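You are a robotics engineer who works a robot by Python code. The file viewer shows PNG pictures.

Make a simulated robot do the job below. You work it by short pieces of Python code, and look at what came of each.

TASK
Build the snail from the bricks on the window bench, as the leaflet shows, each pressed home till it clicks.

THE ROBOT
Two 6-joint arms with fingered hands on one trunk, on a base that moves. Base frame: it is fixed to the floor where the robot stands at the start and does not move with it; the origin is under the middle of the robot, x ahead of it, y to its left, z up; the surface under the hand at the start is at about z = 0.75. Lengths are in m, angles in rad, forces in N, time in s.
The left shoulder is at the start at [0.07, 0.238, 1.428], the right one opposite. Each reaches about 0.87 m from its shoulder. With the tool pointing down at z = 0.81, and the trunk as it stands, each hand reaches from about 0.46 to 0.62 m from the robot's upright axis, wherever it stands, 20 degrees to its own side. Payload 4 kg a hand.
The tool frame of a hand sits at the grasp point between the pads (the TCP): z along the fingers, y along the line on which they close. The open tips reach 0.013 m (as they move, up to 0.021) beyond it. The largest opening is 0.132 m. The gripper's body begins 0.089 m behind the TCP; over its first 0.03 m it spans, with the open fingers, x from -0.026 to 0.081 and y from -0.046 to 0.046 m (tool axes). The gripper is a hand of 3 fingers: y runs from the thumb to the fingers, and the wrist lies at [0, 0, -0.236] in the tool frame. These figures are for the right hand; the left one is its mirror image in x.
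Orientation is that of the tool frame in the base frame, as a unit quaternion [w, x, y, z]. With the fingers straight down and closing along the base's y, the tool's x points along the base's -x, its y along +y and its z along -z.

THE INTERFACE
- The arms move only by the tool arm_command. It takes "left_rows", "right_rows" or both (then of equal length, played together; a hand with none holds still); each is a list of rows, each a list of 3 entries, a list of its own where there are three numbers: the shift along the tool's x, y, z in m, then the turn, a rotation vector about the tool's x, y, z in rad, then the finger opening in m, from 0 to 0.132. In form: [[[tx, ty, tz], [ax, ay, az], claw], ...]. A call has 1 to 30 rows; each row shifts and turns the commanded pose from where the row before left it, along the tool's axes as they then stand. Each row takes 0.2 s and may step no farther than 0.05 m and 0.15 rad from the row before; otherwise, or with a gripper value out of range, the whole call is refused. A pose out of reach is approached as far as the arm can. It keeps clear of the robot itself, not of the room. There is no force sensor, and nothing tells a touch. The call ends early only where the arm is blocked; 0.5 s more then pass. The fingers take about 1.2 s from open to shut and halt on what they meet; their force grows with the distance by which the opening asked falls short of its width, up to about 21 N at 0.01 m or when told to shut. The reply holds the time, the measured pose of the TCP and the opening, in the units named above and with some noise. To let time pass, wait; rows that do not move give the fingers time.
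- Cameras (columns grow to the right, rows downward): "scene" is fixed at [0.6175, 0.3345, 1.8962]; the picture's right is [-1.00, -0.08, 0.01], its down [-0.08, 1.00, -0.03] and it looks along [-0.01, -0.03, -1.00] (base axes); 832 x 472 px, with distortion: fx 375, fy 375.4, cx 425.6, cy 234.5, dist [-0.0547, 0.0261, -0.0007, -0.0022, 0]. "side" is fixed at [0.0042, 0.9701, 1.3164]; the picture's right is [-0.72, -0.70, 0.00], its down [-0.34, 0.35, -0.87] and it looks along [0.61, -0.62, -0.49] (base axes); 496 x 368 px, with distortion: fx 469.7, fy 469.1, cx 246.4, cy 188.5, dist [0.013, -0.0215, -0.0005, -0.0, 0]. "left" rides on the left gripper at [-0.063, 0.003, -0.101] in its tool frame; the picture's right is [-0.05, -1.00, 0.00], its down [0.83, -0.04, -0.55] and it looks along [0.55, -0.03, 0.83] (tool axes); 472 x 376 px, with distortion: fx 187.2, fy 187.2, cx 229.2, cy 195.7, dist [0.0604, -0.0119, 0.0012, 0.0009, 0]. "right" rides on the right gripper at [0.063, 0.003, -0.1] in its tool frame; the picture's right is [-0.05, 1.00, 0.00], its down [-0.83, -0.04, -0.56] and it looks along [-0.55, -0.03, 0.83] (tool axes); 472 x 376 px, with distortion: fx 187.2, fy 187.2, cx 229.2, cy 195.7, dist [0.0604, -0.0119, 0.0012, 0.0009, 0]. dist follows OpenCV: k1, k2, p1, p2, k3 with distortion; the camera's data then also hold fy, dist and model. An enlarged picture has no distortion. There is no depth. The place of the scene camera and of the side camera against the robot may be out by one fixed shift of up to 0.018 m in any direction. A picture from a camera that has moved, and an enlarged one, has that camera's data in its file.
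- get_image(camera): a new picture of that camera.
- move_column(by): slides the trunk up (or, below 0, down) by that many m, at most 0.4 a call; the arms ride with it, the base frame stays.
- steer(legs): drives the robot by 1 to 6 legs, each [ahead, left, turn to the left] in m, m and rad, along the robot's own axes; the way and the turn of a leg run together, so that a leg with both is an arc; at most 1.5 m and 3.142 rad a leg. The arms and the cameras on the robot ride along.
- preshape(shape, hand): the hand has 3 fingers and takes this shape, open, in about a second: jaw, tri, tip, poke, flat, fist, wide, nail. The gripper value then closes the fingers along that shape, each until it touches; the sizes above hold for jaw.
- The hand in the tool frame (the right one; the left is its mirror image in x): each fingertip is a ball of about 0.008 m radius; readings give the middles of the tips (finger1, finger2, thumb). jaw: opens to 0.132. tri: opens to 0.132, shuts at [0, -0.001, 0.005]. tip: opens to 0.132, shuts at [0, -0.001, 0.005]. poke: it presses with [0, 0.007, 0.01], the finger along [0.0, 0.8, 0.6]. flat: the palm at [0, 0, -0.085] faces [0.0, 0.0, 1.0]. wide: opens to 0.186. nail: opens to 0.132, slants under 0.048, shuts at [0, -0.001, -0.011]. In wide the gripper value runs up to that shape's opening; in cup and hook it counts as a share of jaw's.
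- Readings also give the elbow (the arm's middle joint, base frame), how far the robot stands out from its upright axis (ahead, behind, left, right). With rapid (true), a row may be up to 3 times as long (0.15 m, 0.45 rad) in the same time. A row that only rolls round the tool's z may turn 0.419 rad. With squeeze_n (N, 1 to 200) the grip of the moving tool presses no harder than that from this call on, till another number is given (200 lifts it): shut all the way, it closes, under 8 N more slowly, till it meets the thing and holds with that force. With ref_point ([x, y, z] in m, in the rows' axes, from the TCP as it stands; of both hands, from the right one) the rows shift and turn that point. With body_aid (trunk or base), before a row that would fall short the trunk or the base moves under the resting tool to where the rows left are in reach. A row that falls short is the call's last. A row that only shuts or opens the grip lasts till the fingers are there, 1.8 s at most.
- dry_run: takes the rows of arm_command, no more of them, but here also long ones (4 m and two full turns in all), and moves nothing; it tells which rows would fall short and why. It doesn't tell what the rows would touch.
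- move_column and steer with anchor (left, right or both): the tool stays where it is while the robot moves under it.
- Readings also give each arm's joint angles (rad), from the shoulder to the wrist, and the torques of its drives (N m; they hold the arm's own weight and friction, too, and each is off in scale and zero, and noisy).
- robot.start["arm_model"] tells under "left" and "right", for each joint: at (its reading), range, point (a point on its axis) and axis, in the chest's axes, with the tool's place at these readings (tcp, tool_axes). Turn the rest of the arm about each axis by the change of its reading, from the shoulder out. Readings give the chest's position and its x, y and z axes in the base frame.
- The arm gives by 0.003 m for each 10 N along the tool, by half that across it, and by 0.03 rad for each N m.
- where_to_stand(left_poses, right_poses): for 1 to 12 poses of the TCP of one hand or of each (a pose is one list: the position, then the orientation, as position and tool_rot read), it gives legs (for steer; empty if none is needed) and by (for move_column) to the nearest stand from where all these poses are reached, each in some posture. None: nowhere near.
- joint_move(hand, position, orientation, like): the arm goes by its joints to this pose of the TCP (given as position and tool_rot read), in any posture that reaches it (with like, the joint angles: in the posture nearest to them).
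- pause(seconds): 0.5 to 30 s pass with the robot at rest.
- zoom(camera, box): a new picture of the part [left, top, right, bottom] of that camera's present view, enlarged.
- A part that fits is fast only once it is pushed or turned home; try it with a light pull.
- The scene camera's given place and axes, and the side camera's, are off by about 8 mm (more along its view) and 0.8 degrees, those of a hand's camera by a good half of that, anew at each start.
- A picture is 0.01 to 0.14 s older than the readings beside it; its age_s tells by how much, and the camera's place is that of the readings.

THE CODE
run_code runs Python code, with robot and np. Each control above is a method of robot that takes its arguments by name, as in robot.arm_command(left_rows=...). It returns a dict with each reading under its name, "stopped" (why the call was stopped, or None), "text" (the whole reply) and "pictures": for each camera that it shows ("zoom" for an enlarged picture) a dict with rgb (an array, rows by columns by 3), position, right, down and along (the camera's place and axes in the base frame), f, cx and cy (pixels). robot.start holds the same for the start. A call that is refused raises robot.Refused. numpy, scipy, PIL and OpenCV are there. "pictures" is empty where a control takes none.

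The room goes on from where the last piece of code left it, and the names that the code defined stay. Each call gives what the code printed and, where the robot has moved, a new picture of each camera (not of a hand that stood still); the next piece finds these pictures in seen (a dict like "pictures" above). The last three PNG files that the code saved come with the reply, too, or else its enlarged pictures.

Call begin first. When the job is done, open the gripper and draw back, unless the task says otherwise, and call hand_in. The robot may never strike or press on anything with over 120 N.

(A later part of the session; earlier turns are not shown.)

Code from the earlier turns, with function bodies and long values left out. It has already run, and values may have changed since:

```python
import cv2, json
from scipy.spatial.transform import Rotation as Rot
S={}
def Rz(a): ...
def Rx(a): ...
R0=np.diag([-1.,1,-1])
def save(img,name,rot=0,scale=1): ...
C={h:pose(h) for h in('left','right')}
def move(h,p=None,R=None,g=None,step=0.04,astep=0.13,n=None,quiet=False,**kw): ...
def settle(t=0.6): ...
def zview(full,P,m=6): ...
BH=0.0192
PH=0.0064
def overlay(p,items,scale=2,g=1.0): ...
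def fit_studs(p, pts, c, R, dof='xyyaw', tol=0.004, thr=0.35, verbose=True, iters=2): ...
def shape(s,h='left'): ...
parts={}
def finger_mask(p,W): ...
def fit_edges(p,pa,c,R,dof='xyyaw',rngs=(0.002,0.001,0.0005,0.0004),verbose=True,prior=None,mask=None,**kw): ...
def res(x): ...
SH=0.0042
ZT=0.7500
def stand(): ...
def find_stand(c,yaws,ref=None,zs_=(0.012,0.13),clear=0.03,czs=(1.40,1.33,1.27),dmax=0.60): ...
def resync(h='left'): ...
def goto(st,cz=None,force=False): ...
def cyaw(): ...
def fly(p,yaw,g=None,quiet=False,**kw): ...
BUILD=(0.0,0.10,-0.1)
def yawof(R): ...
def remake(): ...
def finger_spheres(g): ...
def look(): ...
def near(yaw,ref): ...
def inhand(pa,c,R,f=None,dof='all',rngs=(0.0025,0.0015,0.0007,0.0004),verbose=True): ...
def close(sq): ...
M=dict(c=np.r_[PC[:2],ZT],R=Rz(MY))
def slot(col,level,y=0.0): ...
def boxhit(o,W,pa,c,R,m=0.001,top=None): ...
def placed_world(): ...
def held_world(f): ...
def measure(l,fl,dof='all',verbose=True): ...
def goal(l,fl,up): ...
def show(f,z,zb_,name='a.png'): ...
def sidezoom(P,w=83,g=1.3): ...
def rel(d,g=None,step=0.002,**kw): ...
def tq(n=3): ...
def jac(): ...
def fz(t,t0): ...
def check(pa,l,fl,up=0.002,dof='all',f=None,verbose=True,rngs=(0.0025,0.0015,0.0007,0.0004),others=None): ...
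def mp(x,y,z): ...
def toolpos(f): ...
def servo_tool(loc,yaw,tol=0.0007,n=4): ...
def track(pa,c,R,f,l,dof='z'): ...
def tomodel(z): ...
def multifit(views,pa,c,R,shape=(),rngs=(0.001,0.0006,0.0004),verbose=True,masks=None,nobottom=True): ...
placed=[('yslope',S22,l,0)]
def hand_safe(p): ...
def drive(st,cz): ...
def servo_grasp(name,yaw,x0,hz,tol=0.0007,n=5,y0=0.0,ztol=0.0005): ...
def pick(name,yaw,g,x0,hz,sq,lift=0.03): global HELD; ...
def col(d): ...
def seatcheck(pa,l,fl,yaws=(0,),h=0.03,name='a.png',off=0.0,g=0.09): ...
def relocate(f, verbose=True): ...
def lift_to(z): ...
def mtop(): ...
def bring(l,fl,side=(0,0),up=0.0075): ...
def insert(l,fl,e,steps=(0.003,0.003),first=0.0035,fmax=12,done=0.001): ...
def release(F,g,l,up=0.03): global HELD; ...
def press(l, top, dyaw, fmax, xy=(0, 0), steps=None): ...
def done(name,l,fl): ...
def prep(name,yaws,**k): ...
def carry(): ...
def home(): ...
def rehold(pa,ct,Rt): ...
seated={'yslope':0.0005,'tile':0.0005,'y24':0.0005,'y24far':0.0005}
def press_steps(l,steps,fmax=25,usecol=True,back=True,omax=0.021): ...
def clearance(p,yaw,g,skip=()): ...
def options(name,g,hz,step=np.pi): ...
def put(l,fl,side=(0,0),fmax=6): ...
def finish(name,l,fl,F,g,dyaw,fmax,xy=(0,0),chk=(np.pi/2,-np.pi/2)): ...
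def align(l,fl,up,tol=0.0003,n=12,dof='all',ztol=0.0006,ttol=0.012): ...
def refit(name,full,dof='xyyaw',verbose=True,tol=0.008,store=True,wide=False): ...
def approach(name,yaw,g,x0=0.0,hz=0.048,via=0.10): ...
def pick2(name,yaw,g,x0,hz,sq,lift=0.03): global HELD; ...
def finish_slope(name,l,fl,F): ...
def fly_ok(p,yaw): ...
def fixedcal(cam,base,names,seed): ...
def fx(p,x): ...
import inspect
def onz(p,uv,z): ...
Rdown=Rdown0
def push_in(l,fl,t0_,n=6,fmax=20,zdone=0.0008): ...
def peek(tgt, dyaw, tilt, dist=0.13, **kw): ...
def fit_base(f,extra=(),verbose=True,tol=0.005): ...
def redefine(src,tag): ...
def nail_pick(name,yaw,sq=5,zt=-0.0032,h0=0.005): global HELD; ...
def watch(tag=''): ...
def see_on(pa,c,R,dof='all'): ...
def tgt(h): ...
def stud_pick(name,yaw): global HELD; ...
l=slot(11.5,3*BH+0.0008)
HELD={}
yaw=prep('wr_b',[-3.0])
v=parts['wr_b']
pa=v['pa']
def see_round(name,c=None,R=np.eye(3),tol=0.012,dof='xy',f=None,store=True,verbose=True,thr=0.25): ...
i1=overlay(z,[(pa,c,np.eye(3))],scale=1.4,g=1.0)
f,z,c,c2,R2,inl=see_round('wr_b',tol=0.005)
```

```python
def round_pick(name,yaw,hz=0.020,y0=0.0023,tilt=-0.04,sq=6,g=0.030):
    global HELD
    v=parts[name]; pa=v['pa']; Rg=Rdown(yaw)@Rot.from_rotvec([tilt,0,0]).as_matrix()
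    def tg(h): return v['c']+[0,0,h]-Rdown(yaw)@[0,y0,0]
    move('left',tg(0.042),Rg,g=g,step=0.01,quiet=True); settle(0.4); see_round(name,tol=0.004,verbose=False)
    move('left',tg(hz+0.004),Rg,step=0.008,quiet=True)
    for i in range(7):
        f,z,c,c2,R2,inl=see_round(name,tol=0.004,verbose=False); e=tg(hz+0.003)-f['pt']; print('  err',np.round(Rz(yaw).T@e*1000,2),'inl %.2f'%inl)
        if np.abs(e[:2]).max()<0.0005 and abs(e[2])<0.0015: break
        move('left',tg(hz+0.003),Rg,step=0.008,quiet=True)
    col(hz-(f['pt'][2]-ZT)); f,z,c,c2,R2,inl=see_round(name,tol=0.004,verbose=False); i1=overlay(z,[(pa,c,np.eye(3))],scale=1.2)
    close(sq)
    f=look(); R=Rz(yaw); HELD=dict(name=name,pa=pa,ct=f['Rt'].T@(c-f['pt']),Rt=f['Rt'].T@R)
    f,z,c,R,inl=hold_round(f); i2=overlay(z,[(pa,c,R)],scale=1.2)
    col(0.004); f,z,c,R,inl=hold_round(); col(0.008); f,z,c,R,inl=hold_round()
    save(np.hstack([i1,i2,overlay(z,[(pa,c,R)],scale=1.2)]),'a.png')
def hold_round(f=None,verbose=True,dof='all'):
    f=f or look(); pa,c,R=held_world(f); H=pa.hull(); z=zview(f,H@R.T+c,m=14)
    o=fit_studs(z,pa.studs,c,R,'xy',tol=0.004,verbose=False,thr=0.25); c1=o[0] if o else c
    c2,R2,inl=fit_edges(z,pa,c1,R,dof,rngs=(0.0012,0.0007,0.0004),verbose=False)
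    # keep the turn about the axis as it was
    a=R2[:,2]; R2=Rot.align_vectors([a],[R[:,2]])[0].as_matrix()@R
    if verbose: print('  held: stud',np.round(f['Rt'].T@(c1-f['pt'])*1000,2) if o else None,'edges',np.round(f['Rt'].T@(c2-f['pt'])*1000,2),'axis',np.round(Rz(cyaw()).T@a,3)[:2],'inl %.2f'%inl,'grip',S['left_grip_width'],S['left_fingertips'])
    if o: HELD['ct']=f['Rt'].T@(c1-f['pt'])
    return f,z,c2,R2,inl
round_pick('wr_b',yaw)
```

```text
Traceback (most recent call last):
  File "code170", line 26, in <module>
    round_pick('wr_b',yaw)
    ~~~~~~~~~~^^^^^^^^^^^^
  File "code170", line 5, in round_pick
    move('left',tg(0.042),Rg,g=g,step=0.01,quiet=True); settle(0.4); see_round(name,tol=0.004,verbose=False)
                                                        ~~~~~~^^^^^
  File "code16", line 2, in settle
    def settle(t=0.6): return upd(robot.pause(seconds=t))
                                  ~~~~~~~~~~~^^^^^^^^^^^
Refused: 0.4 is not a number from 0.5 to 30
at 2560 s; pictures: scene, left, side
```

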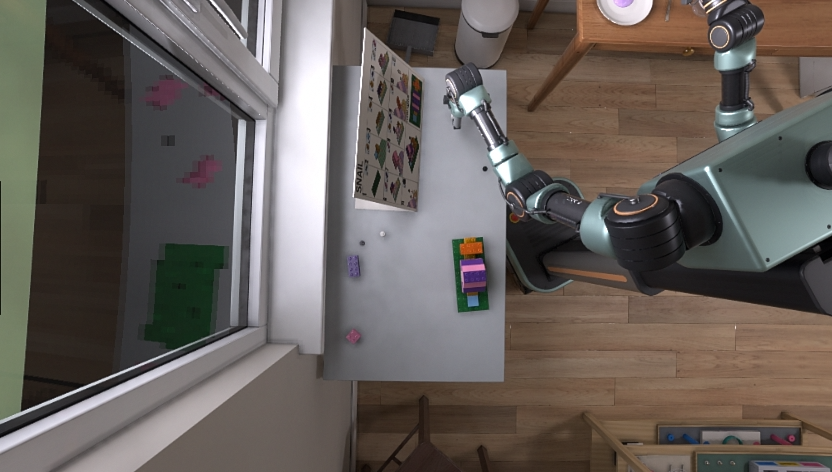

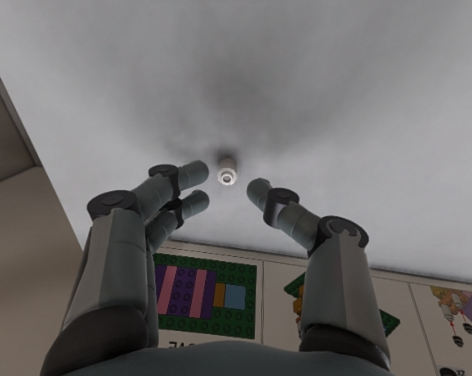

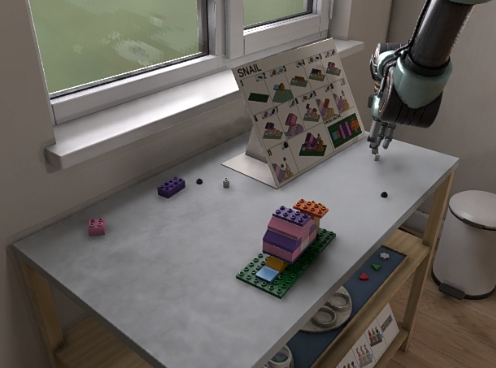

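```python
redefine(inspect.getsource(round_pick).replace("settle(0.4)","settle(0.5)"),'rp2')
round_pick('wr_b',yaw)
```

```text
err [-0.17 -0.27 -0.42] inl 0.77
  grip 0.0071 [[-0.0116, 0.0125, 0.005], [0.0118, 0.0106, 0.0051], [0.0002, -0.0089, 0.0025]]
  held: stud [-0.09  5.51 18.89] edges [-0.66  4.44 17.5 ] axis [0.008 0.047] inl 0.88 grip 0.0071 [[-0.0116, 0.0125, 0.005], [0.0118, 0.0106, 0.0051], [0.0002, -0.0089, 0.0025]]
  held: stud [-0.11  5.12 18.87] edges [-0.21  4.74 18.67] axis [-0.005  0.017] inl 0.86 grip 0.0061 [[-0.0116, 0.0125, 0.005], [0.0118, 0.0106, 0.0051], [0.0005, -0.0093, 0.0037]]
  held: stud [-0.15  4.88 18.86] edges [-2.78  4.66 12.92] axis [0.05  0.004] inl 0.68 grip 0.0053 [[-0.0116, 0.0125, 0.005], [0.0118, 0.0106, 0.0051], [0.0005, -0.0093, 0.0037]]
at 2569 s; pictures: scene, right, left, side, a.png
```

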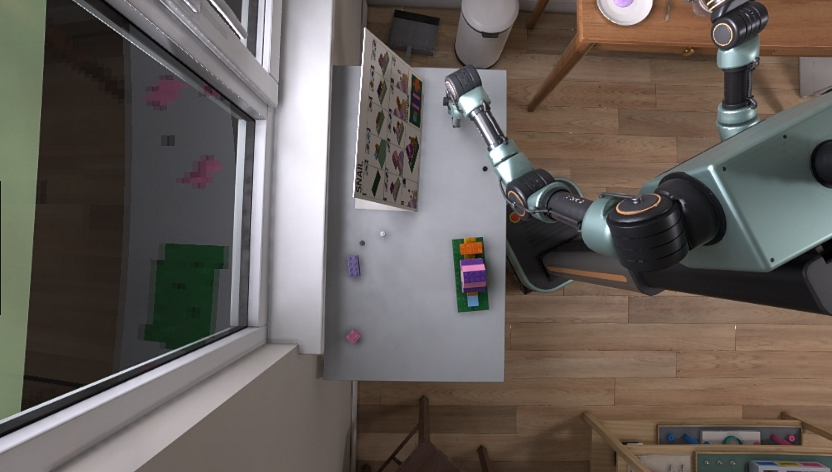

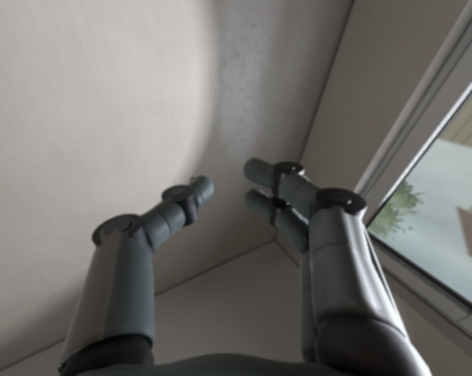

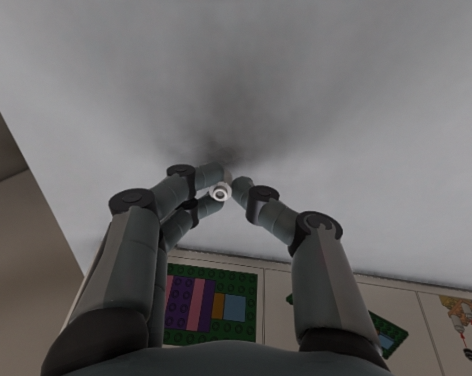

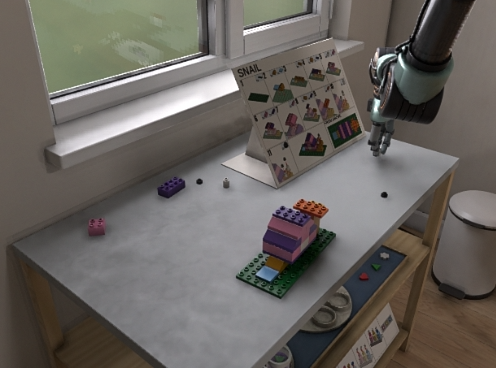

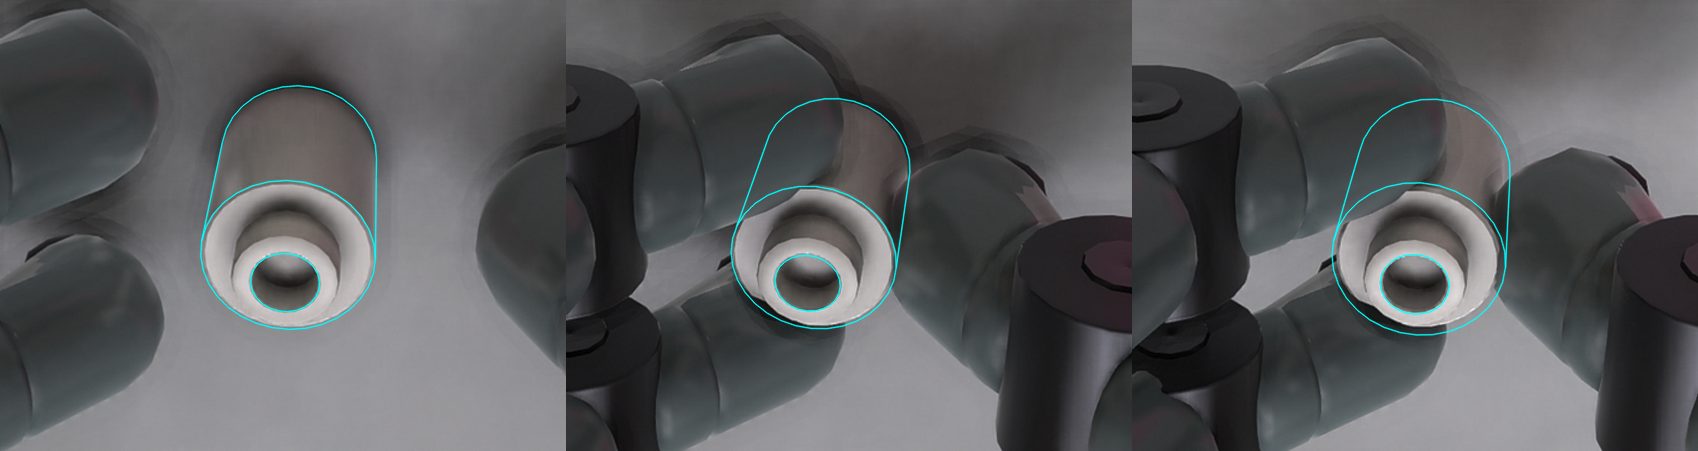

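```python
rel([0,0.03,0],step=0.03); hold_round(dof='xy'); rel([-0.02,0,0.0],step=0.02); hold_round(dof='xy')
rel([0,0,0.02],step=0.02); hold_round(dof='xy')
assert abs(HELD['ct'][0])<0.0008
# slow carry
x,y,h=stand(); p_=C['left'][0]
fly([0.53,0.0,0.80],h-1.5,step=0.02,astep=0.1,quiet=True); hold_round(dof='xy')
col(1.40-S['chest position'][2]); q_=Rz(h)@[0.44,0.34,0]+[x,y,0.905]; fly(q_,h-1.35,step=0.02,quiet=True); hold_round(dof='xy')
goto(BUILD,1.40); f,z,c,R,inl=hold_round(); save(overlay(z,[(pa,c,R)],scale=1.4),'a.png')
```

```text
held: stud [-0.13  4.87 18.86] edges [-0.01  4.95 18.86] axis [0.002 0.005] inl 0.78 grip 0.0053 [[-0.0116, 0.0125, 0.005], [0.0118, 0.0106, 0.0051], [0.0005, -0.0093, 0.0037]]
  held: stud [-0.13  4.88 18.86] edges [-0.    4.93 18.86] axis [0.002 0.007] inl 0.81 grip 0.0053 [[-0.0116, 0.0125, 0.005], [0.0118, 0.0106, 0.0051], [0.0005, -0.0093, 0.0037]]
  held: stud [-0.12  4.89 18.86] edges [ 0.01  5.   18.87] axis [0.002 0.007] inl 0.84 grip 0.0053 [[-0.0116, 0.0125, 0.005], [0.0118, 0.0106, 0.0051], [0.0005, -0.0093, 0.0037]]
  held: stud [-0.11  4.95 18.86] edges [-0.02  5.07 18.86] axis [-0.004  0.04 ] inl 0.81 grip 0.0053 [[-0.0116, 0.0125, 0.005], [0.0118, 0.0106, 0.0051], [0.0005, -0.0093, 0.0037]]
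  held: stud [-0.12  5.03 18.86] edges [-0.03  5.09 18.86] axis [0.005 0.04 ] inl 0.89 grip 0.0053 [[-0.0123, 0.0115, 0.0036], [0.0118, 0.0106, 0.0051], [0.0005, -0.0093, 0.0037]]
stand (-0.0056, 0.0969, -0.094) chest z 1.4009 hand [0.47   0.3978 0.9045] clear 0.121
  held: stud [-0.47  5.99 18.86] edges [-1.35  5.5  16.08] axis [0.042 0.055] inl 0.88 grip 0.0044 [[-0.0118, 0.0117, 0.005], [0.0118, 0.0106, 0.0051], [0.0009, -0.0075, 0.0044]]
at 2583 s; pictures: scene, right, left, side, a.png
```

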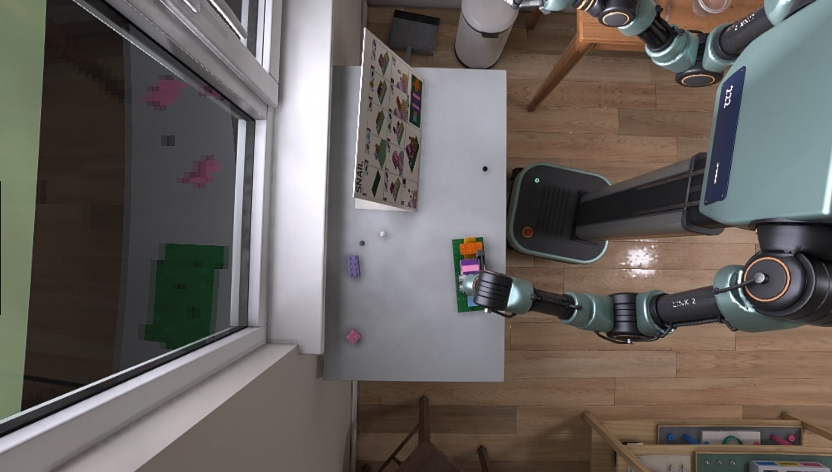

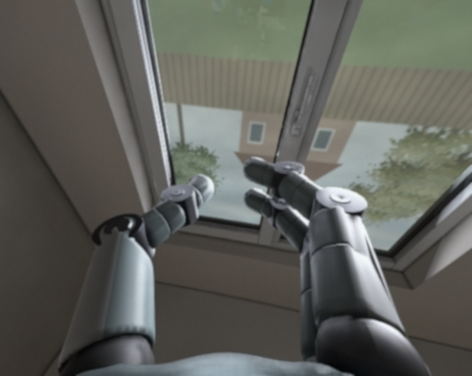

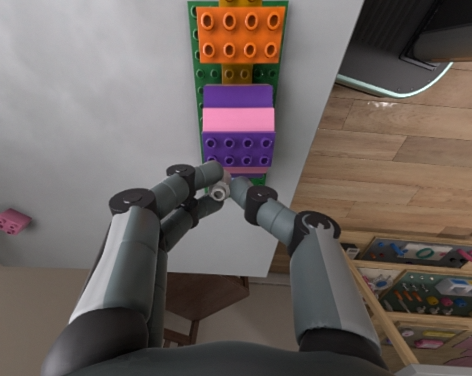

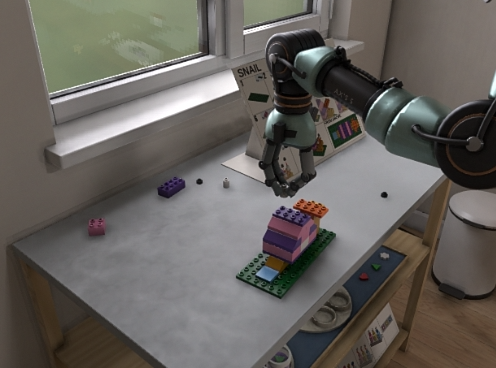

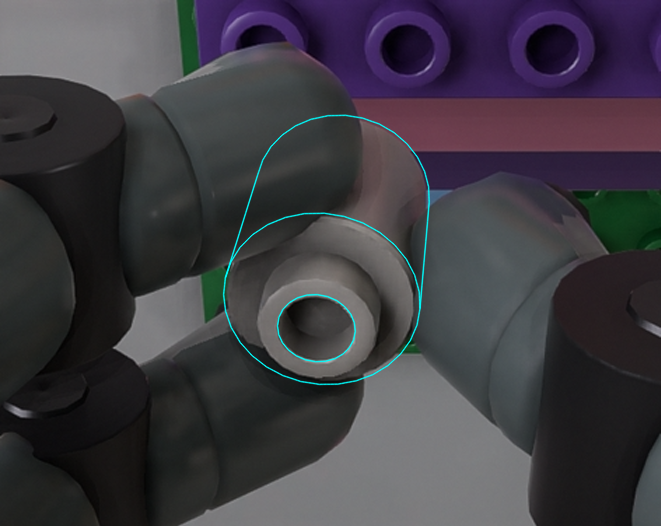

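```python
move('left',g=0.0,squeeze_n=3,quiet=True); hold_round(dof='xy')
redefine(inspect.getsource(fit_edges).replace("'z':[2],","'z':[2],'xytilt':[0,1,3,4],"),'fe2')
LE=3*BH+0.0006+PH+0.0001
l=slot(12,LE,0.024); my=yawof(M['R']); yw=my-np.pi/2
fly(mp(l[0],l[1],0.15),yw,step=0.02,astep=0.1,quiet=True)
f=look(); fit_base(f,[held_world(f)]); hold_round(f,dof='xytilt')
def goal_r(l,up,yw):
    Rw=M['R']@Rz(yw-yawof(M['R'])); a=HELD['Rt'][:,2]; Rt0=Rw@R0
    Rt=Rot.align_vectors([M['R'][:,2]],[Rt0@a])[0].as_matrix()@Rt0
    return mp(*(l+[0,0,up]))-Rt@HELD['ct'],Rt
p_,R_=goal_r(l,0.014,yw); move('left',p_,R_,step=0.015,quiet=True)
f=look(); zb_=fit_base(f,[held_world(f)]); f,z,c,R,inl=hold_round(f,dof='xytilt')
save(np.hstack([overlay(z,[(pa,c,R)],scale=1.5),cv2.resize(z['rgb'],None,fx=1.5,fy=1.5,interpolation=cv2.INTER_CUBIC)]),'a.png'); save(sidezoom(mp(*(l+[0,0,0.01])),w=83),'b.png',scale=2)
```

```text
held: stud [-0.33  5.53 18.86] edges [-0.3   5.39 18.86] axis [0.006 0.04 ] inl 0.80 grip 0.0049 [[-0.0118, 0.0117, 0.005], [0.0118, 0.0106, 0.0051], [-0.0005, -0.0092, 0.0041]]
  base: 39/39 rms 0.116 [0.4628 0.3878 0.7486] yaw -1.3925 tilt [0.0019 0.0043]
  held: stud [-0.28  5.58 18.86] edges [-0.14  5.   18.86] axis [0.004 0.069] inl 0.86 grip 0.0049 [[-0.0116, 0.0131, 0.0048], [0.0118, 0.0106, 0.0051], [-0.0005, -0.0092, 0.0041]]
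  base: 30/30 rms 0.100 [0.462  0.3876 0.7488] yaw -1.3919 tilt [0.0009 0.006 ]
  held: stud [-0.32  5.6  18.86] edges [-0.25  5.   18.84] axis [0.002 0.034] inl 0.81 grip 0.0049 [[-0.0116, 0.0131, 0.0048], [0.0118, 0.0106, 0.0051], [-0.0005, -0.0092, 0.0041]]
at 2591 s; pictures: scene, left, side, a.png, b.png
```

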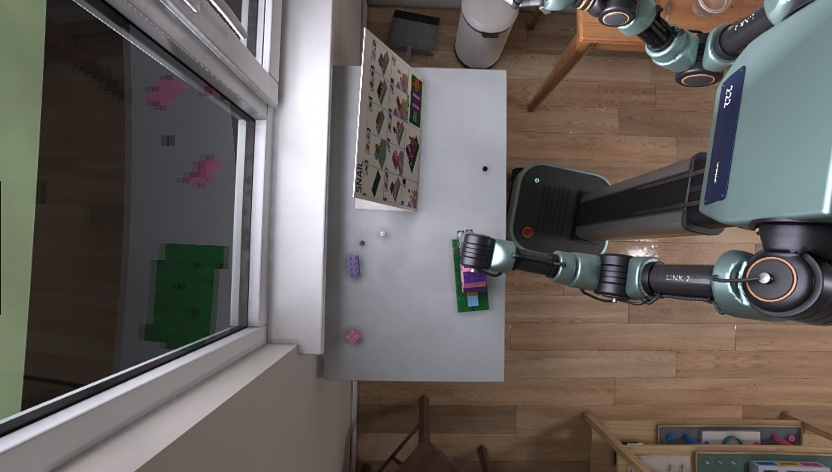

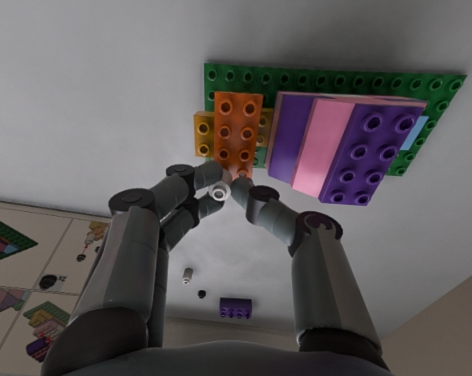

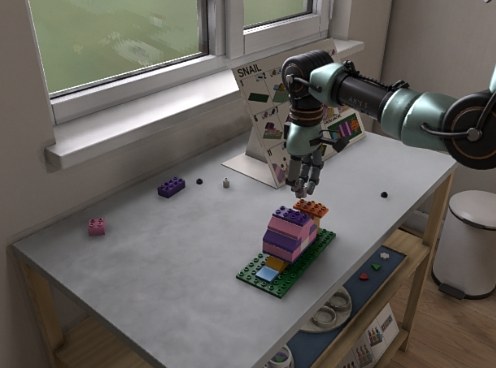

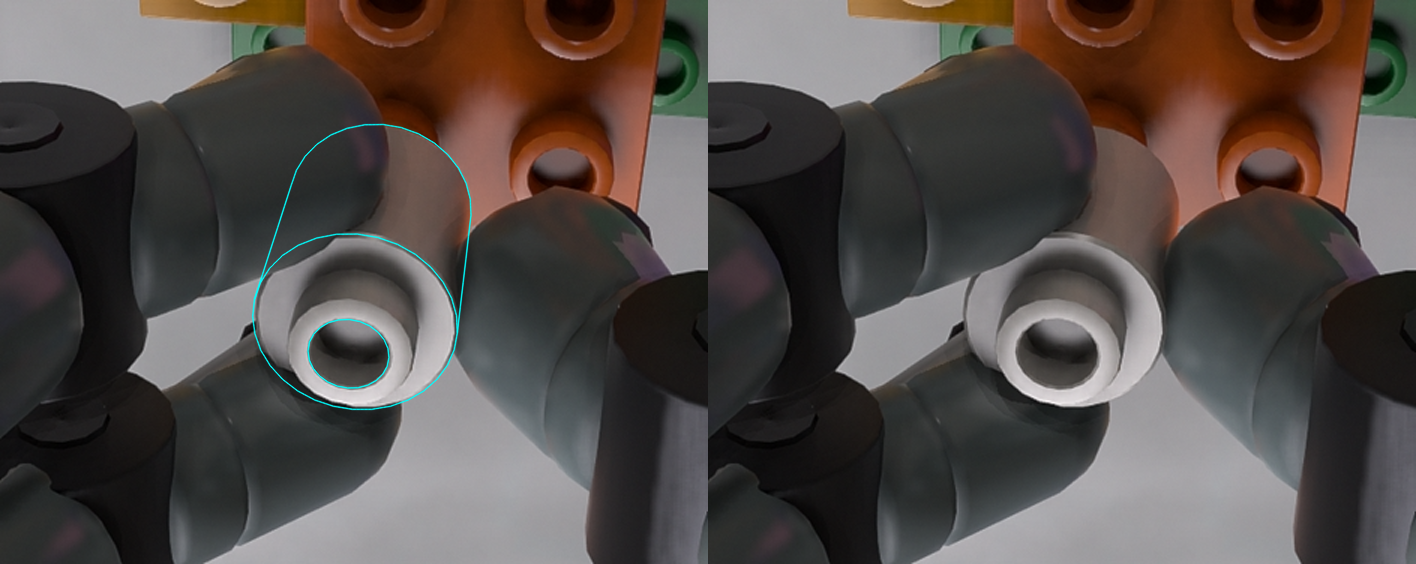

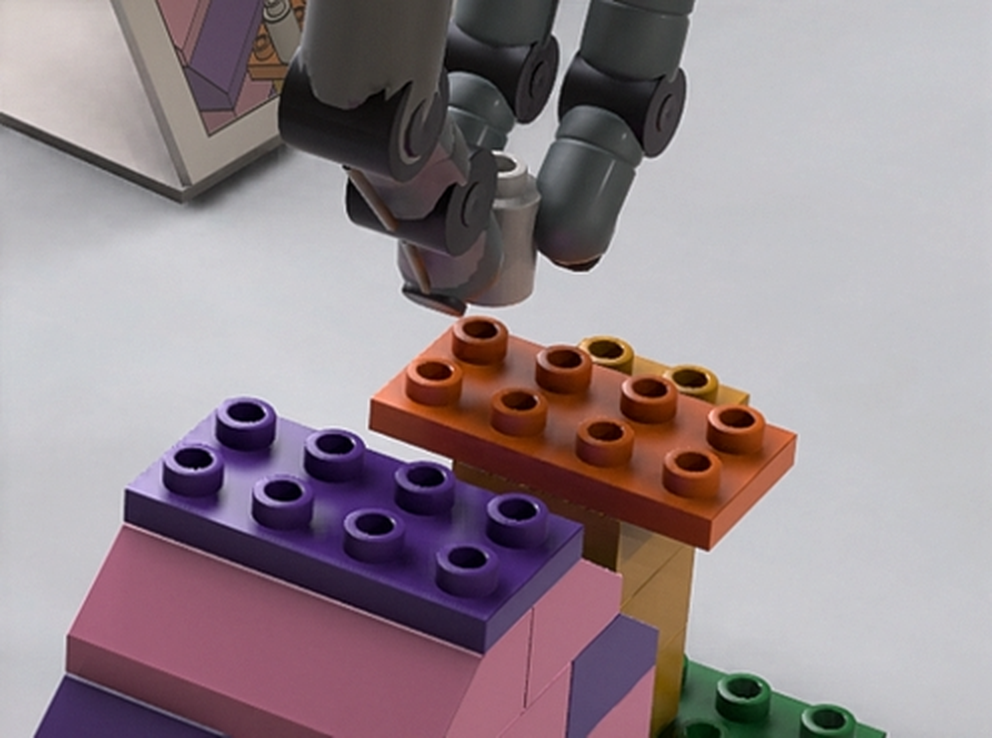

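```python
def local_ref(f,name='orange',skip=None):
    k=[p[0] for p in placed].index(name); n,pa_,l_,fl_=placed[k]
    pts=pa_.studs+l_+[0,0,seated[name]]; W=pts@M['R'].T+M['c']; ok=np.ones(len(W),bool)
    for d in([.0035,0,0],[-.0035,0,0],[0,.0035,0],[0,-.0035,0]):
        ok&=finger_mask(f,W+d)
        for j,(pa2,cc,RR) in enumerate(placed_world()+([held_world(f)] if HELD else [])):
            if j!=k: ok&=~boxhit(f['position'],W+d+[0,0,0.0008],pa2,cc,RR)
    if ok.sum()<2: return np.zeros(3)
    z=zview(f,W[ok],m=12); o=fit_studs(z,pts[ok],M['c'],M['R'],'xy',tol=0.002,verbose=False,thr=0.35)
    return M['R'].T@(o[0]-M['c']) if o else np.zeros(3)
def measure_r(l,upd_=True,ref=True):
    f=look(); zb_=fit_base(f,[held_world(f)],verbose=False); d=local_ref(f) if ref else np.zeros(3)
    old=HELD['ct'].copy(); f,z,c,R,inl=hold_round(f,verbose=False,dof='xytilt')
    if inl>0.6 and upd_: HELD.update(ct=f['Rt'].T@(c-f['pt']),Rt=f['Rt'].T@R)
    else: HELD['ct']=old; pa_,c,R=held_world(f)
    e=M['R'].T@(c-M['c'])-l-d; a=M['R'].T@R[:,2]
    print('  part vs slot mm',np.round(e*1000,2),'axis',np.round(a[:2],3),'inl %.2f'%inl,'in tool',np.round(HELD['ct']*1000,2),'ref',np.round(d[:2]*1000,2),'grip',S['left_grip_width'])
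    return f,z,zb_,e,a
def align_r(l,up,yw,tol=0.0003,n=12,atol=0.02):
    for i in range(n):
        f,z,zb_,e,a=measure_r(l)
        if np.abs(e[:2]).max()<tol and abs(e[2]-up)<0.0012 and np.abs(a[:2]).max()<atol: break
        if i==n-1: break
        if np.abs(a[:2]).max()>=atol: p_,R_=goal_r(l,up,yw); move('left',p_,R_,step=0.008,quiet=True)
        else:
            d=-(e-[0,0,up]); rel(M['R']@d*(1.0 if np.abs(d).max()>0.0015 or i==0 else 0.6),step=0.008)
    return f,z,zb_,e,a
f,z,zb_,e,a=align_r(l,0.0075,yw); show(f,z,zb_); save(sidezoom(mp(*(l+[0,0,0.01])),w=83),'b.png',scale=2)
```

```text
part vs slot mm [-0.2  -0.62 13.67] axis [ 0.031 -0.005] inl 0.86 in tool [-0.25  5.01 18.84] ref [-0.07 -0.02] grip 0.0049
  part vs slot mm [ 0.66 -0.71  7.72] axis [-0.003 -0.001] inl 0.84 in tool [-0.25  5.01 18.84] ref [-0.09 -0.03] grip 0.0049
  part vs slot mm [-0.09  0.35  7.91] axis [-0.002 -0.003] inl 0.78 in tool [-0.25  5.   18.84] ref [-0.09 -0.03] grip 0.0049
  part vs slot mm [-0.03  0.25  6.85] axis [-0.003 -0.001] inl 0.86 in tool [-0.25  5.   18.84] ref [-0.11 -0.03] grip 0.0049
at 2594 s; pictures: scene, left, side, a.png, b.png
```

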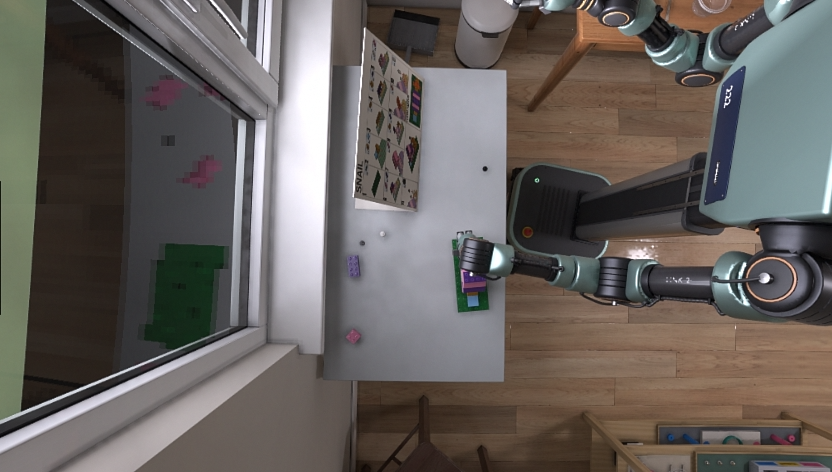

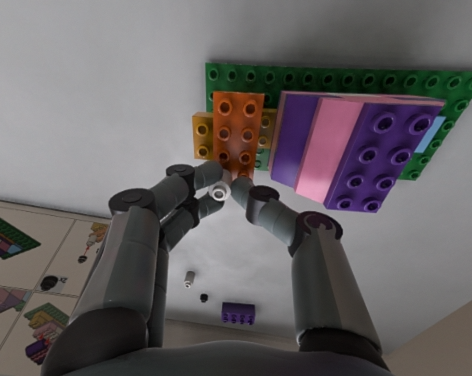

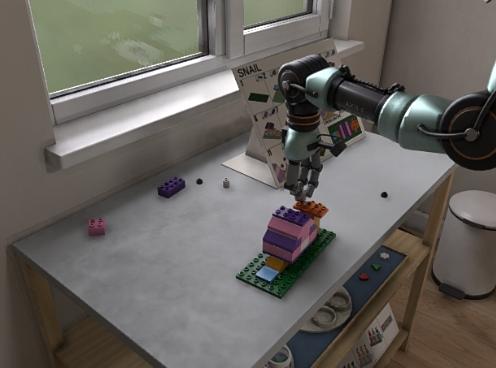

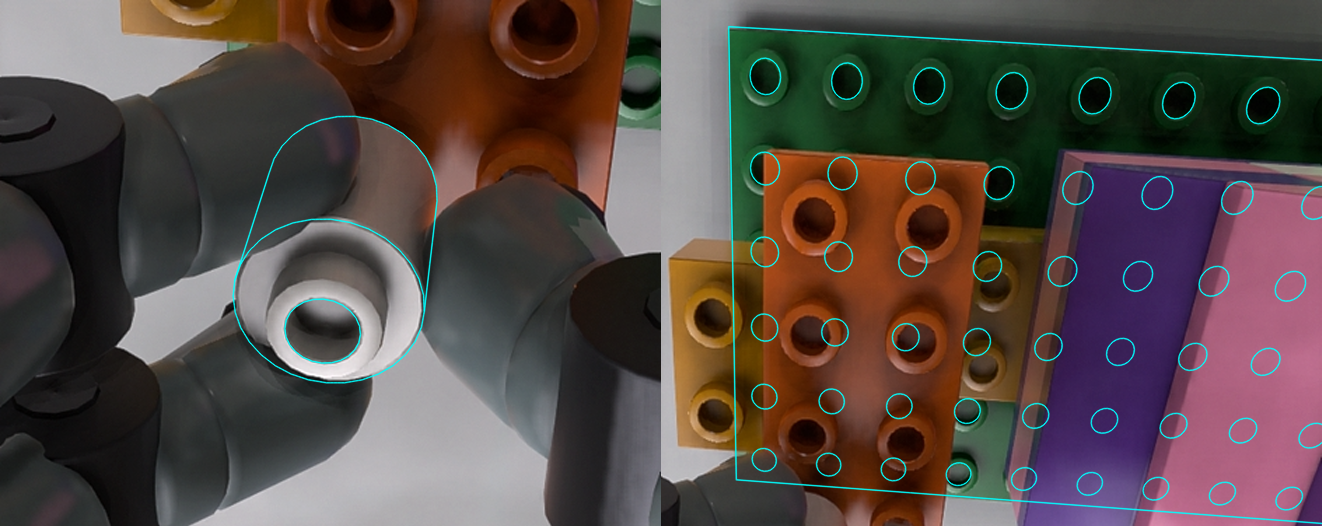

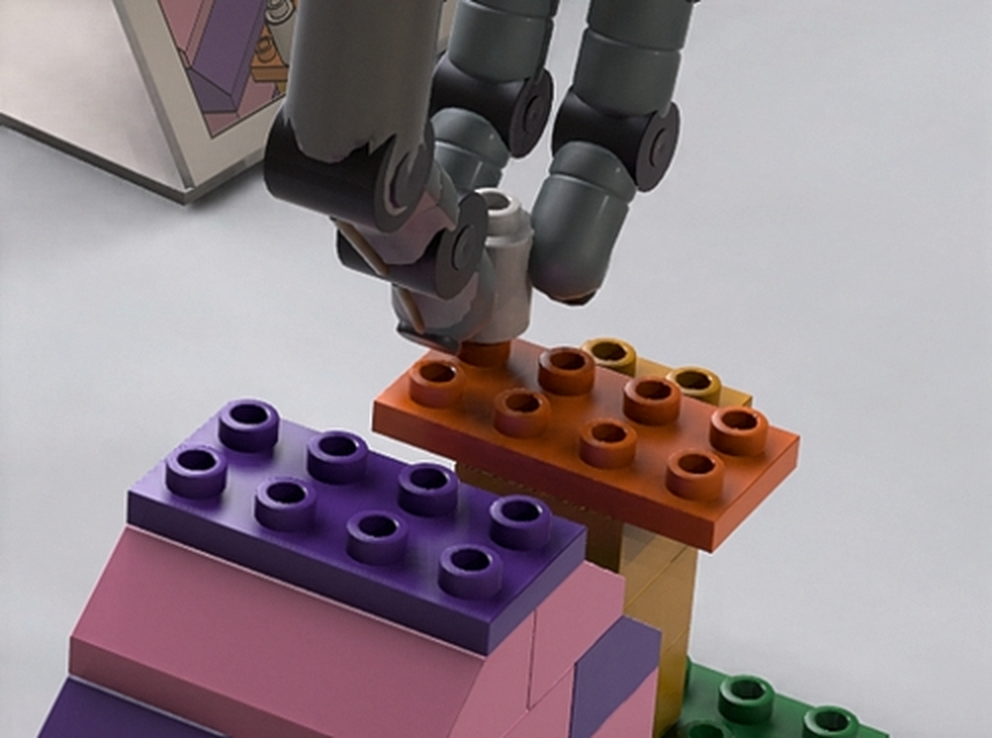

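```python
def ztrue(f,e,l,h):
    # height if the part stands on the slot's axis, from the ray through its stud
    P=mp(*(l+e+[0,0,h])); cam=f['position']; d=M['R'].T@(P-cam); o=M['R'].T@(cam-M['c'])
    t=((l[:2]-o[:2])@d[:2])/(d[:2]@d[:2]); return (o+t*d)[2]-h-l[2]
t0_=tq(2)
for d in (e[2]-0.003,0.002,0.002,0.002):
    col(-d); f,z,zb_,e,a=measure_r(l); F=fz(tq(2),t0_); zt=ztrue(f,e,l,0.012); print('     F~%.1f'%F,'z on axis %.2f'%(zt*1000))
    if F>4.5 or np.abs(a[:2]).max()>0.06: break
show(f,z,zb_); save(sidezoom(mp(*(l+[0,0,0.01])),w=83),'b.png',scale=2)
```

```text
part vs slot mm [0.06 0.25 3.42] axis [ 0.005 -0.001] inl 0.84 in tool [-0.06  4.9  18.83] ref [-0.1  -0.05] grip 0.0049
     F~1.7 z on axis 3.85
  part vs slot mm [0.11 0.41 2.62] axis [0.009 0.003] inl 0.82 in tool [ 0.1   4.87 18.83] ref [-0.12 -0.05] grip 0.005
     F~2.4 z on axis 3.32
  part vs slot mm [0.11 0.53 1.18] axis [0.018 0.01 ] inl 0.89 in tool [ 0.12  4.77 18.82] ref [-0.11 -0.05] grip 0.0056
     F~2.9 z on axis 2.09
  part vs slot mm [0.22 0.61 0.71] axis [0.015 0.02 ] inl 0.88 in tool [ 0.11  4.95 18.83] ref [-0.11 -0.  ] grip 0.006
     F~5.2 z on axis 1.77
at 2604 s; pictures: scene, right, left, side, a.png, b.png
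```

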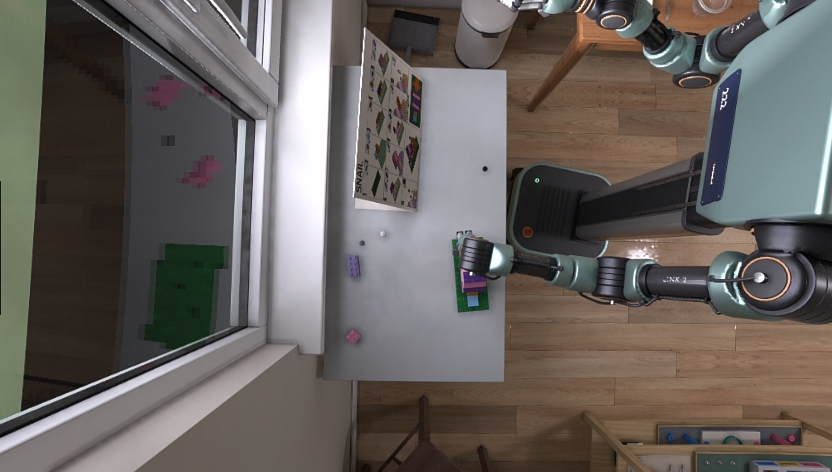

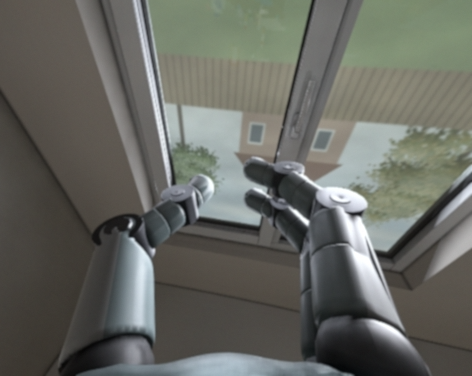

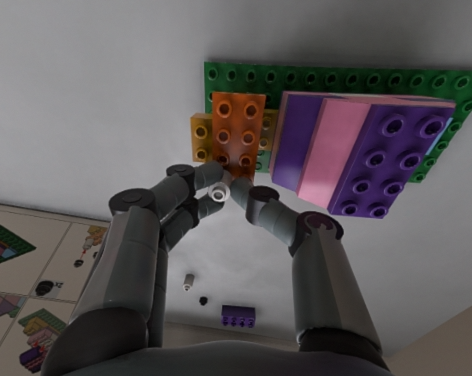

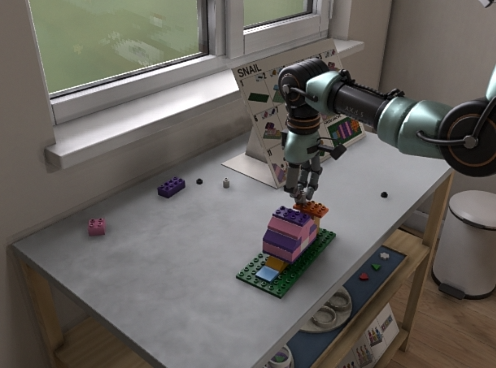

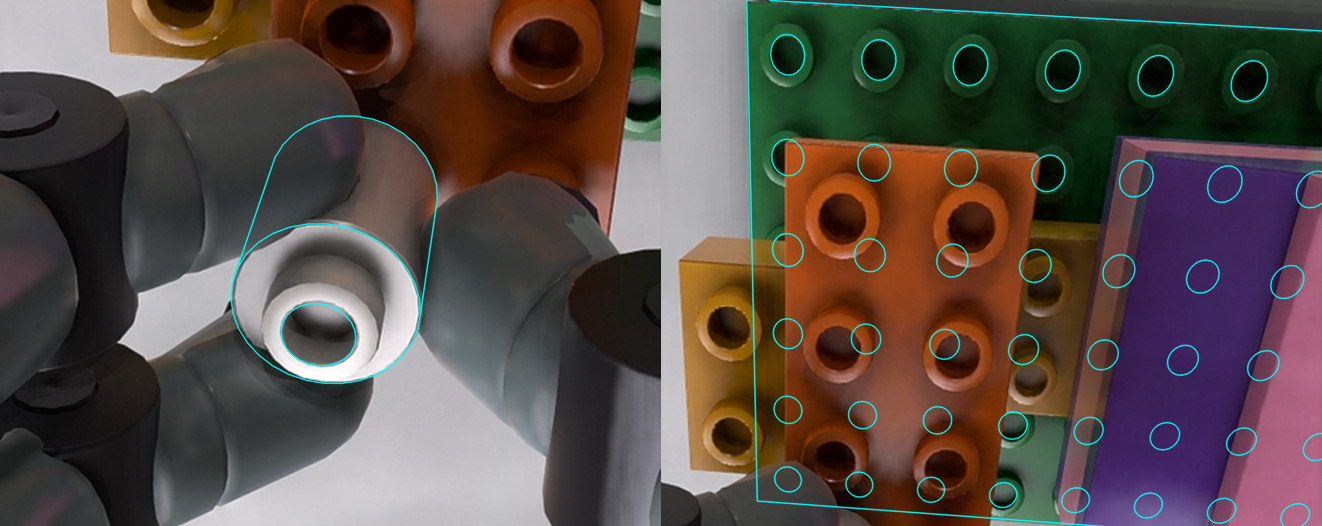

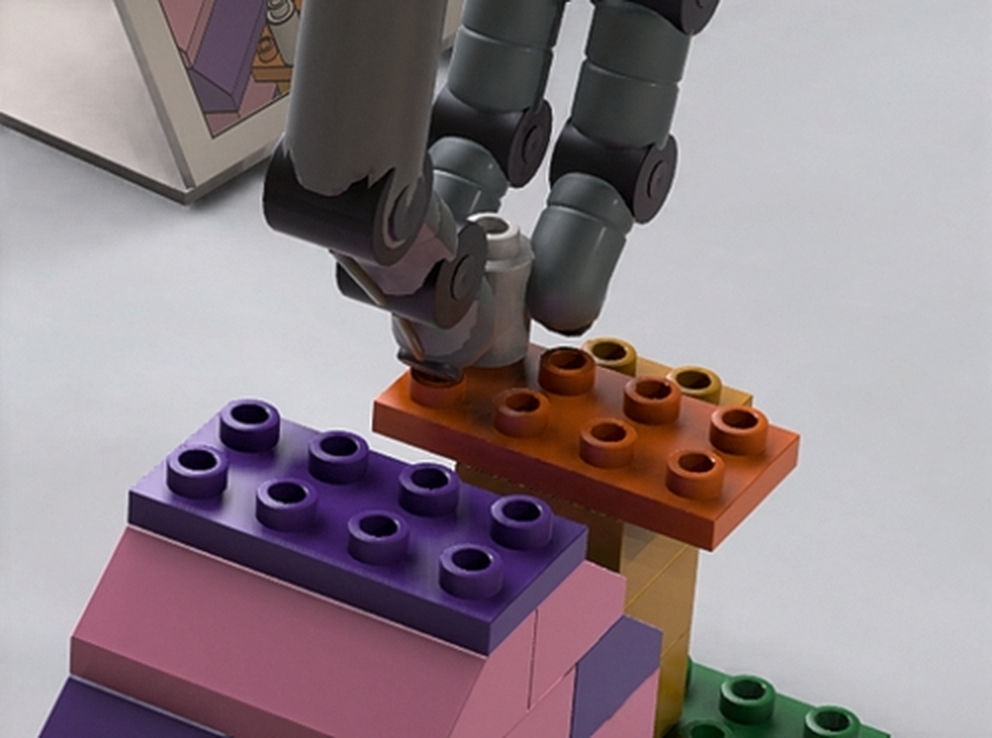

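```python
col(0.003); move('left',g=0.026,quiet=True); settle(0.6); HELD={}
col(0.012); look(); rel([0,0,0.022],step=0.011); look()
done('wr_b',l,0); pa=placed[-1][1]
def check_r(l,pa,h=0.045,dys=(-np.pi/2,),g=0.05,name='a.png'):
    ims=[]
    for dy in dys:
        yw_=near(yawof(M['R'])+dy,cyaw()); yw_=yawof(M['R'])+dy
        d=Rz(dy)@[0.012,0,0]; fly(mp(l[0]+d[0],l[1]+d[1],l[2]+pa.h+h),yw_,g=g,quiet=True); settle(0.5)
        f=look(); fit_base(f,verbose=False); dl=local_ref(f); c=mp(*(l+dl)); z=zview(f,pa.hull()@M['R'].T+c,m=14)
        o=fit_studs(z,pa.studs,c,M['R'],'xy',tol=0.004,verbose=False,thr=0.22)
        c2,R2,inl=fit_edges(z,pa,c,M['R'],'ztilt',rngs=(0.002,0.0012,0.0007,0.0004),verbose=False)
        es=M['R'].T@(o[0]-c) if o else None
        print('  dy %.2f'%dy,'stud xy',np.round(es[:2]*1000,2) if o else None,'z by stud %.2f'%(ztrue(f,es,l+dl,pa.h+SH)*1000) if o else '','edges z %.2f'%((M['R'].T@(c2-c))[2]*1000),'axis',np.round(M['R'].T@R2[:,2],3)[:2],'inl %.2f'%inl)
        ims.append(overlay(z,[(pa,c,M['R'])],scale=1.4))
    save(np.hstack(ims),name)
check_r(l,pa,h=0.035)
save(sidezoom(mp(*(l+[0,0,0.01])),w=83),'b.png',scale=2)
move('left',g=0.0,squeeze_n=200,quiet=True); settle(1.5); print(S['left_fingertips'])
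```

```text
dy -1.57 stud xy [0.59 0.91] z by stud 1.52 edges z 1.71 axis [ 0.026 -0.001] inl 0.71
[[-0.0121, 0.0026, 0.0041], [0.0127, 0.0035, 0.0028], [-0.0009, -0.0013, 0.0013]]
at 2616 s; pictures: scene, right, left, side, a.png, b.png
```

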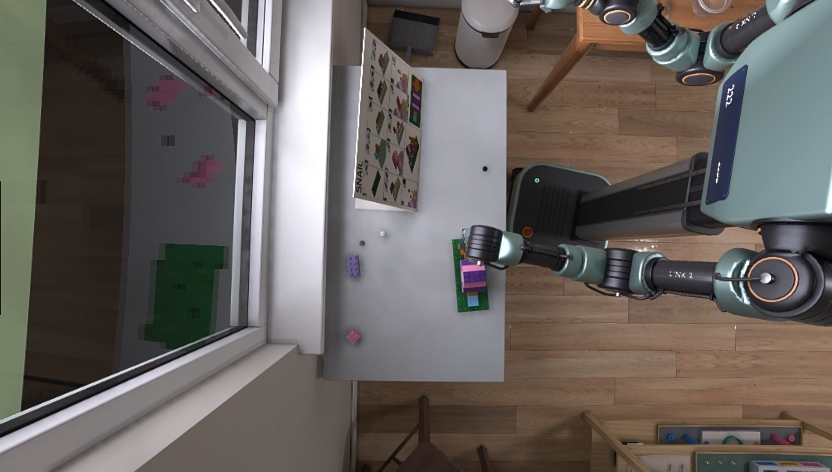

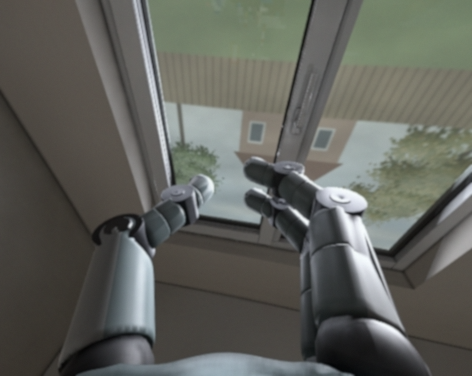

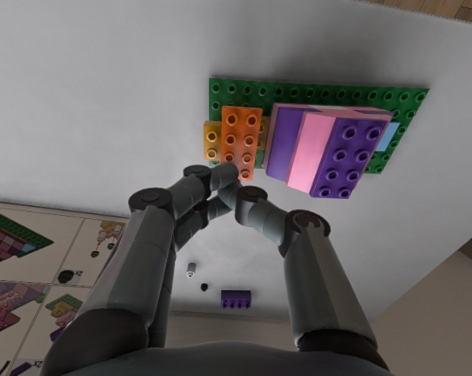

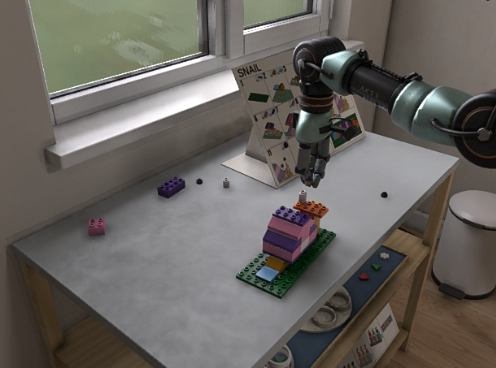

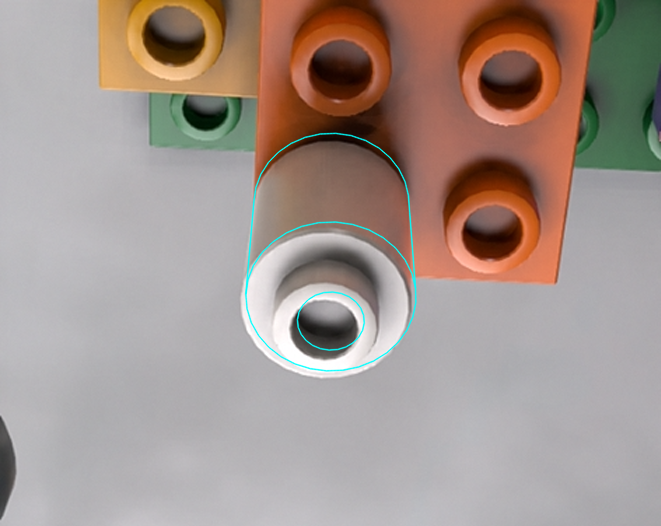

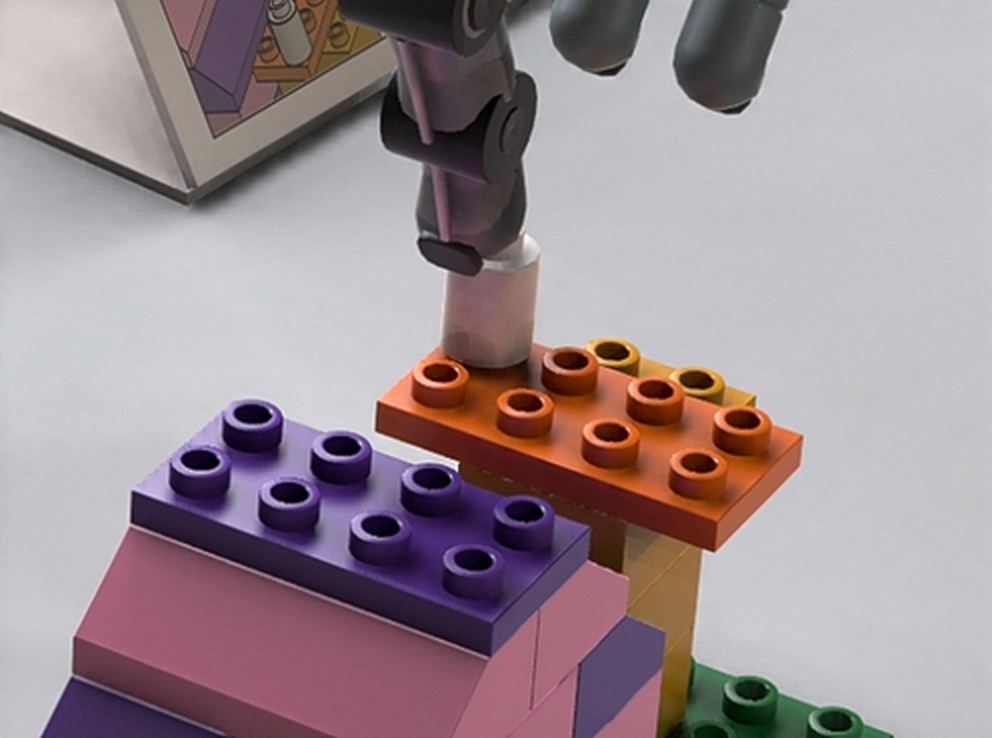

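```python
def press_r(l,pa,up,dyaw=-np.pi/2,fmax=6,ty=-0.0025):
    xy=(Rz(dyaw)@[0,0.001-ty,0])[:2]
    press(l,pa.h+SH+up,dyaw,fmax,xy=tuple(xy),steps=[0.0055]+[0.002]*8)
press_r(l,pa,0.0016)
check_r(l,pa,h=0.038,dys=(-np.pi/2,0,np.pi/2))
save(sidezoom(mp(*(l+[0,0,0.01])),w=83),'b.png',scale=2)
```

```text
press from [ 2.2  0.4 42.2]
  down 6 tool [ 2.5  0.4 37. ] F~0.5 tipz [4.1, 2.8, 2.2] 
  down 8 tool [ 2.7  0.4 36.5] F~2.4 tipz [4.1, 2.8, 2.2] 
  down 10 tool [ 2.3  0.5 36.1] F~4.6 tipz [4.1, 2.8, 0.0] 
  down 12 tool [ 2.3  0.9 35.6] F~6.1 tipz [4.1, 2.8, 0.0] 
  dy -1.57 stud xy [0.82 0.16] z by stud 0.24 edges z 0.33 axis [ 0.034 -0.001] inl 0.65
  dy 0.00 stud xy [0.73 0.23] z by stud -1.33 edges z 0.61 axis [0.041 0.005] inl 0.94
  dy 1.57 stud xy [ 0.85 -0.19] z by stud 0.45 edges z 1.14 axis [0.03  0.011] inl 0.97
at 2663 s; pictures: scene, left, side, a.png, b.png
```

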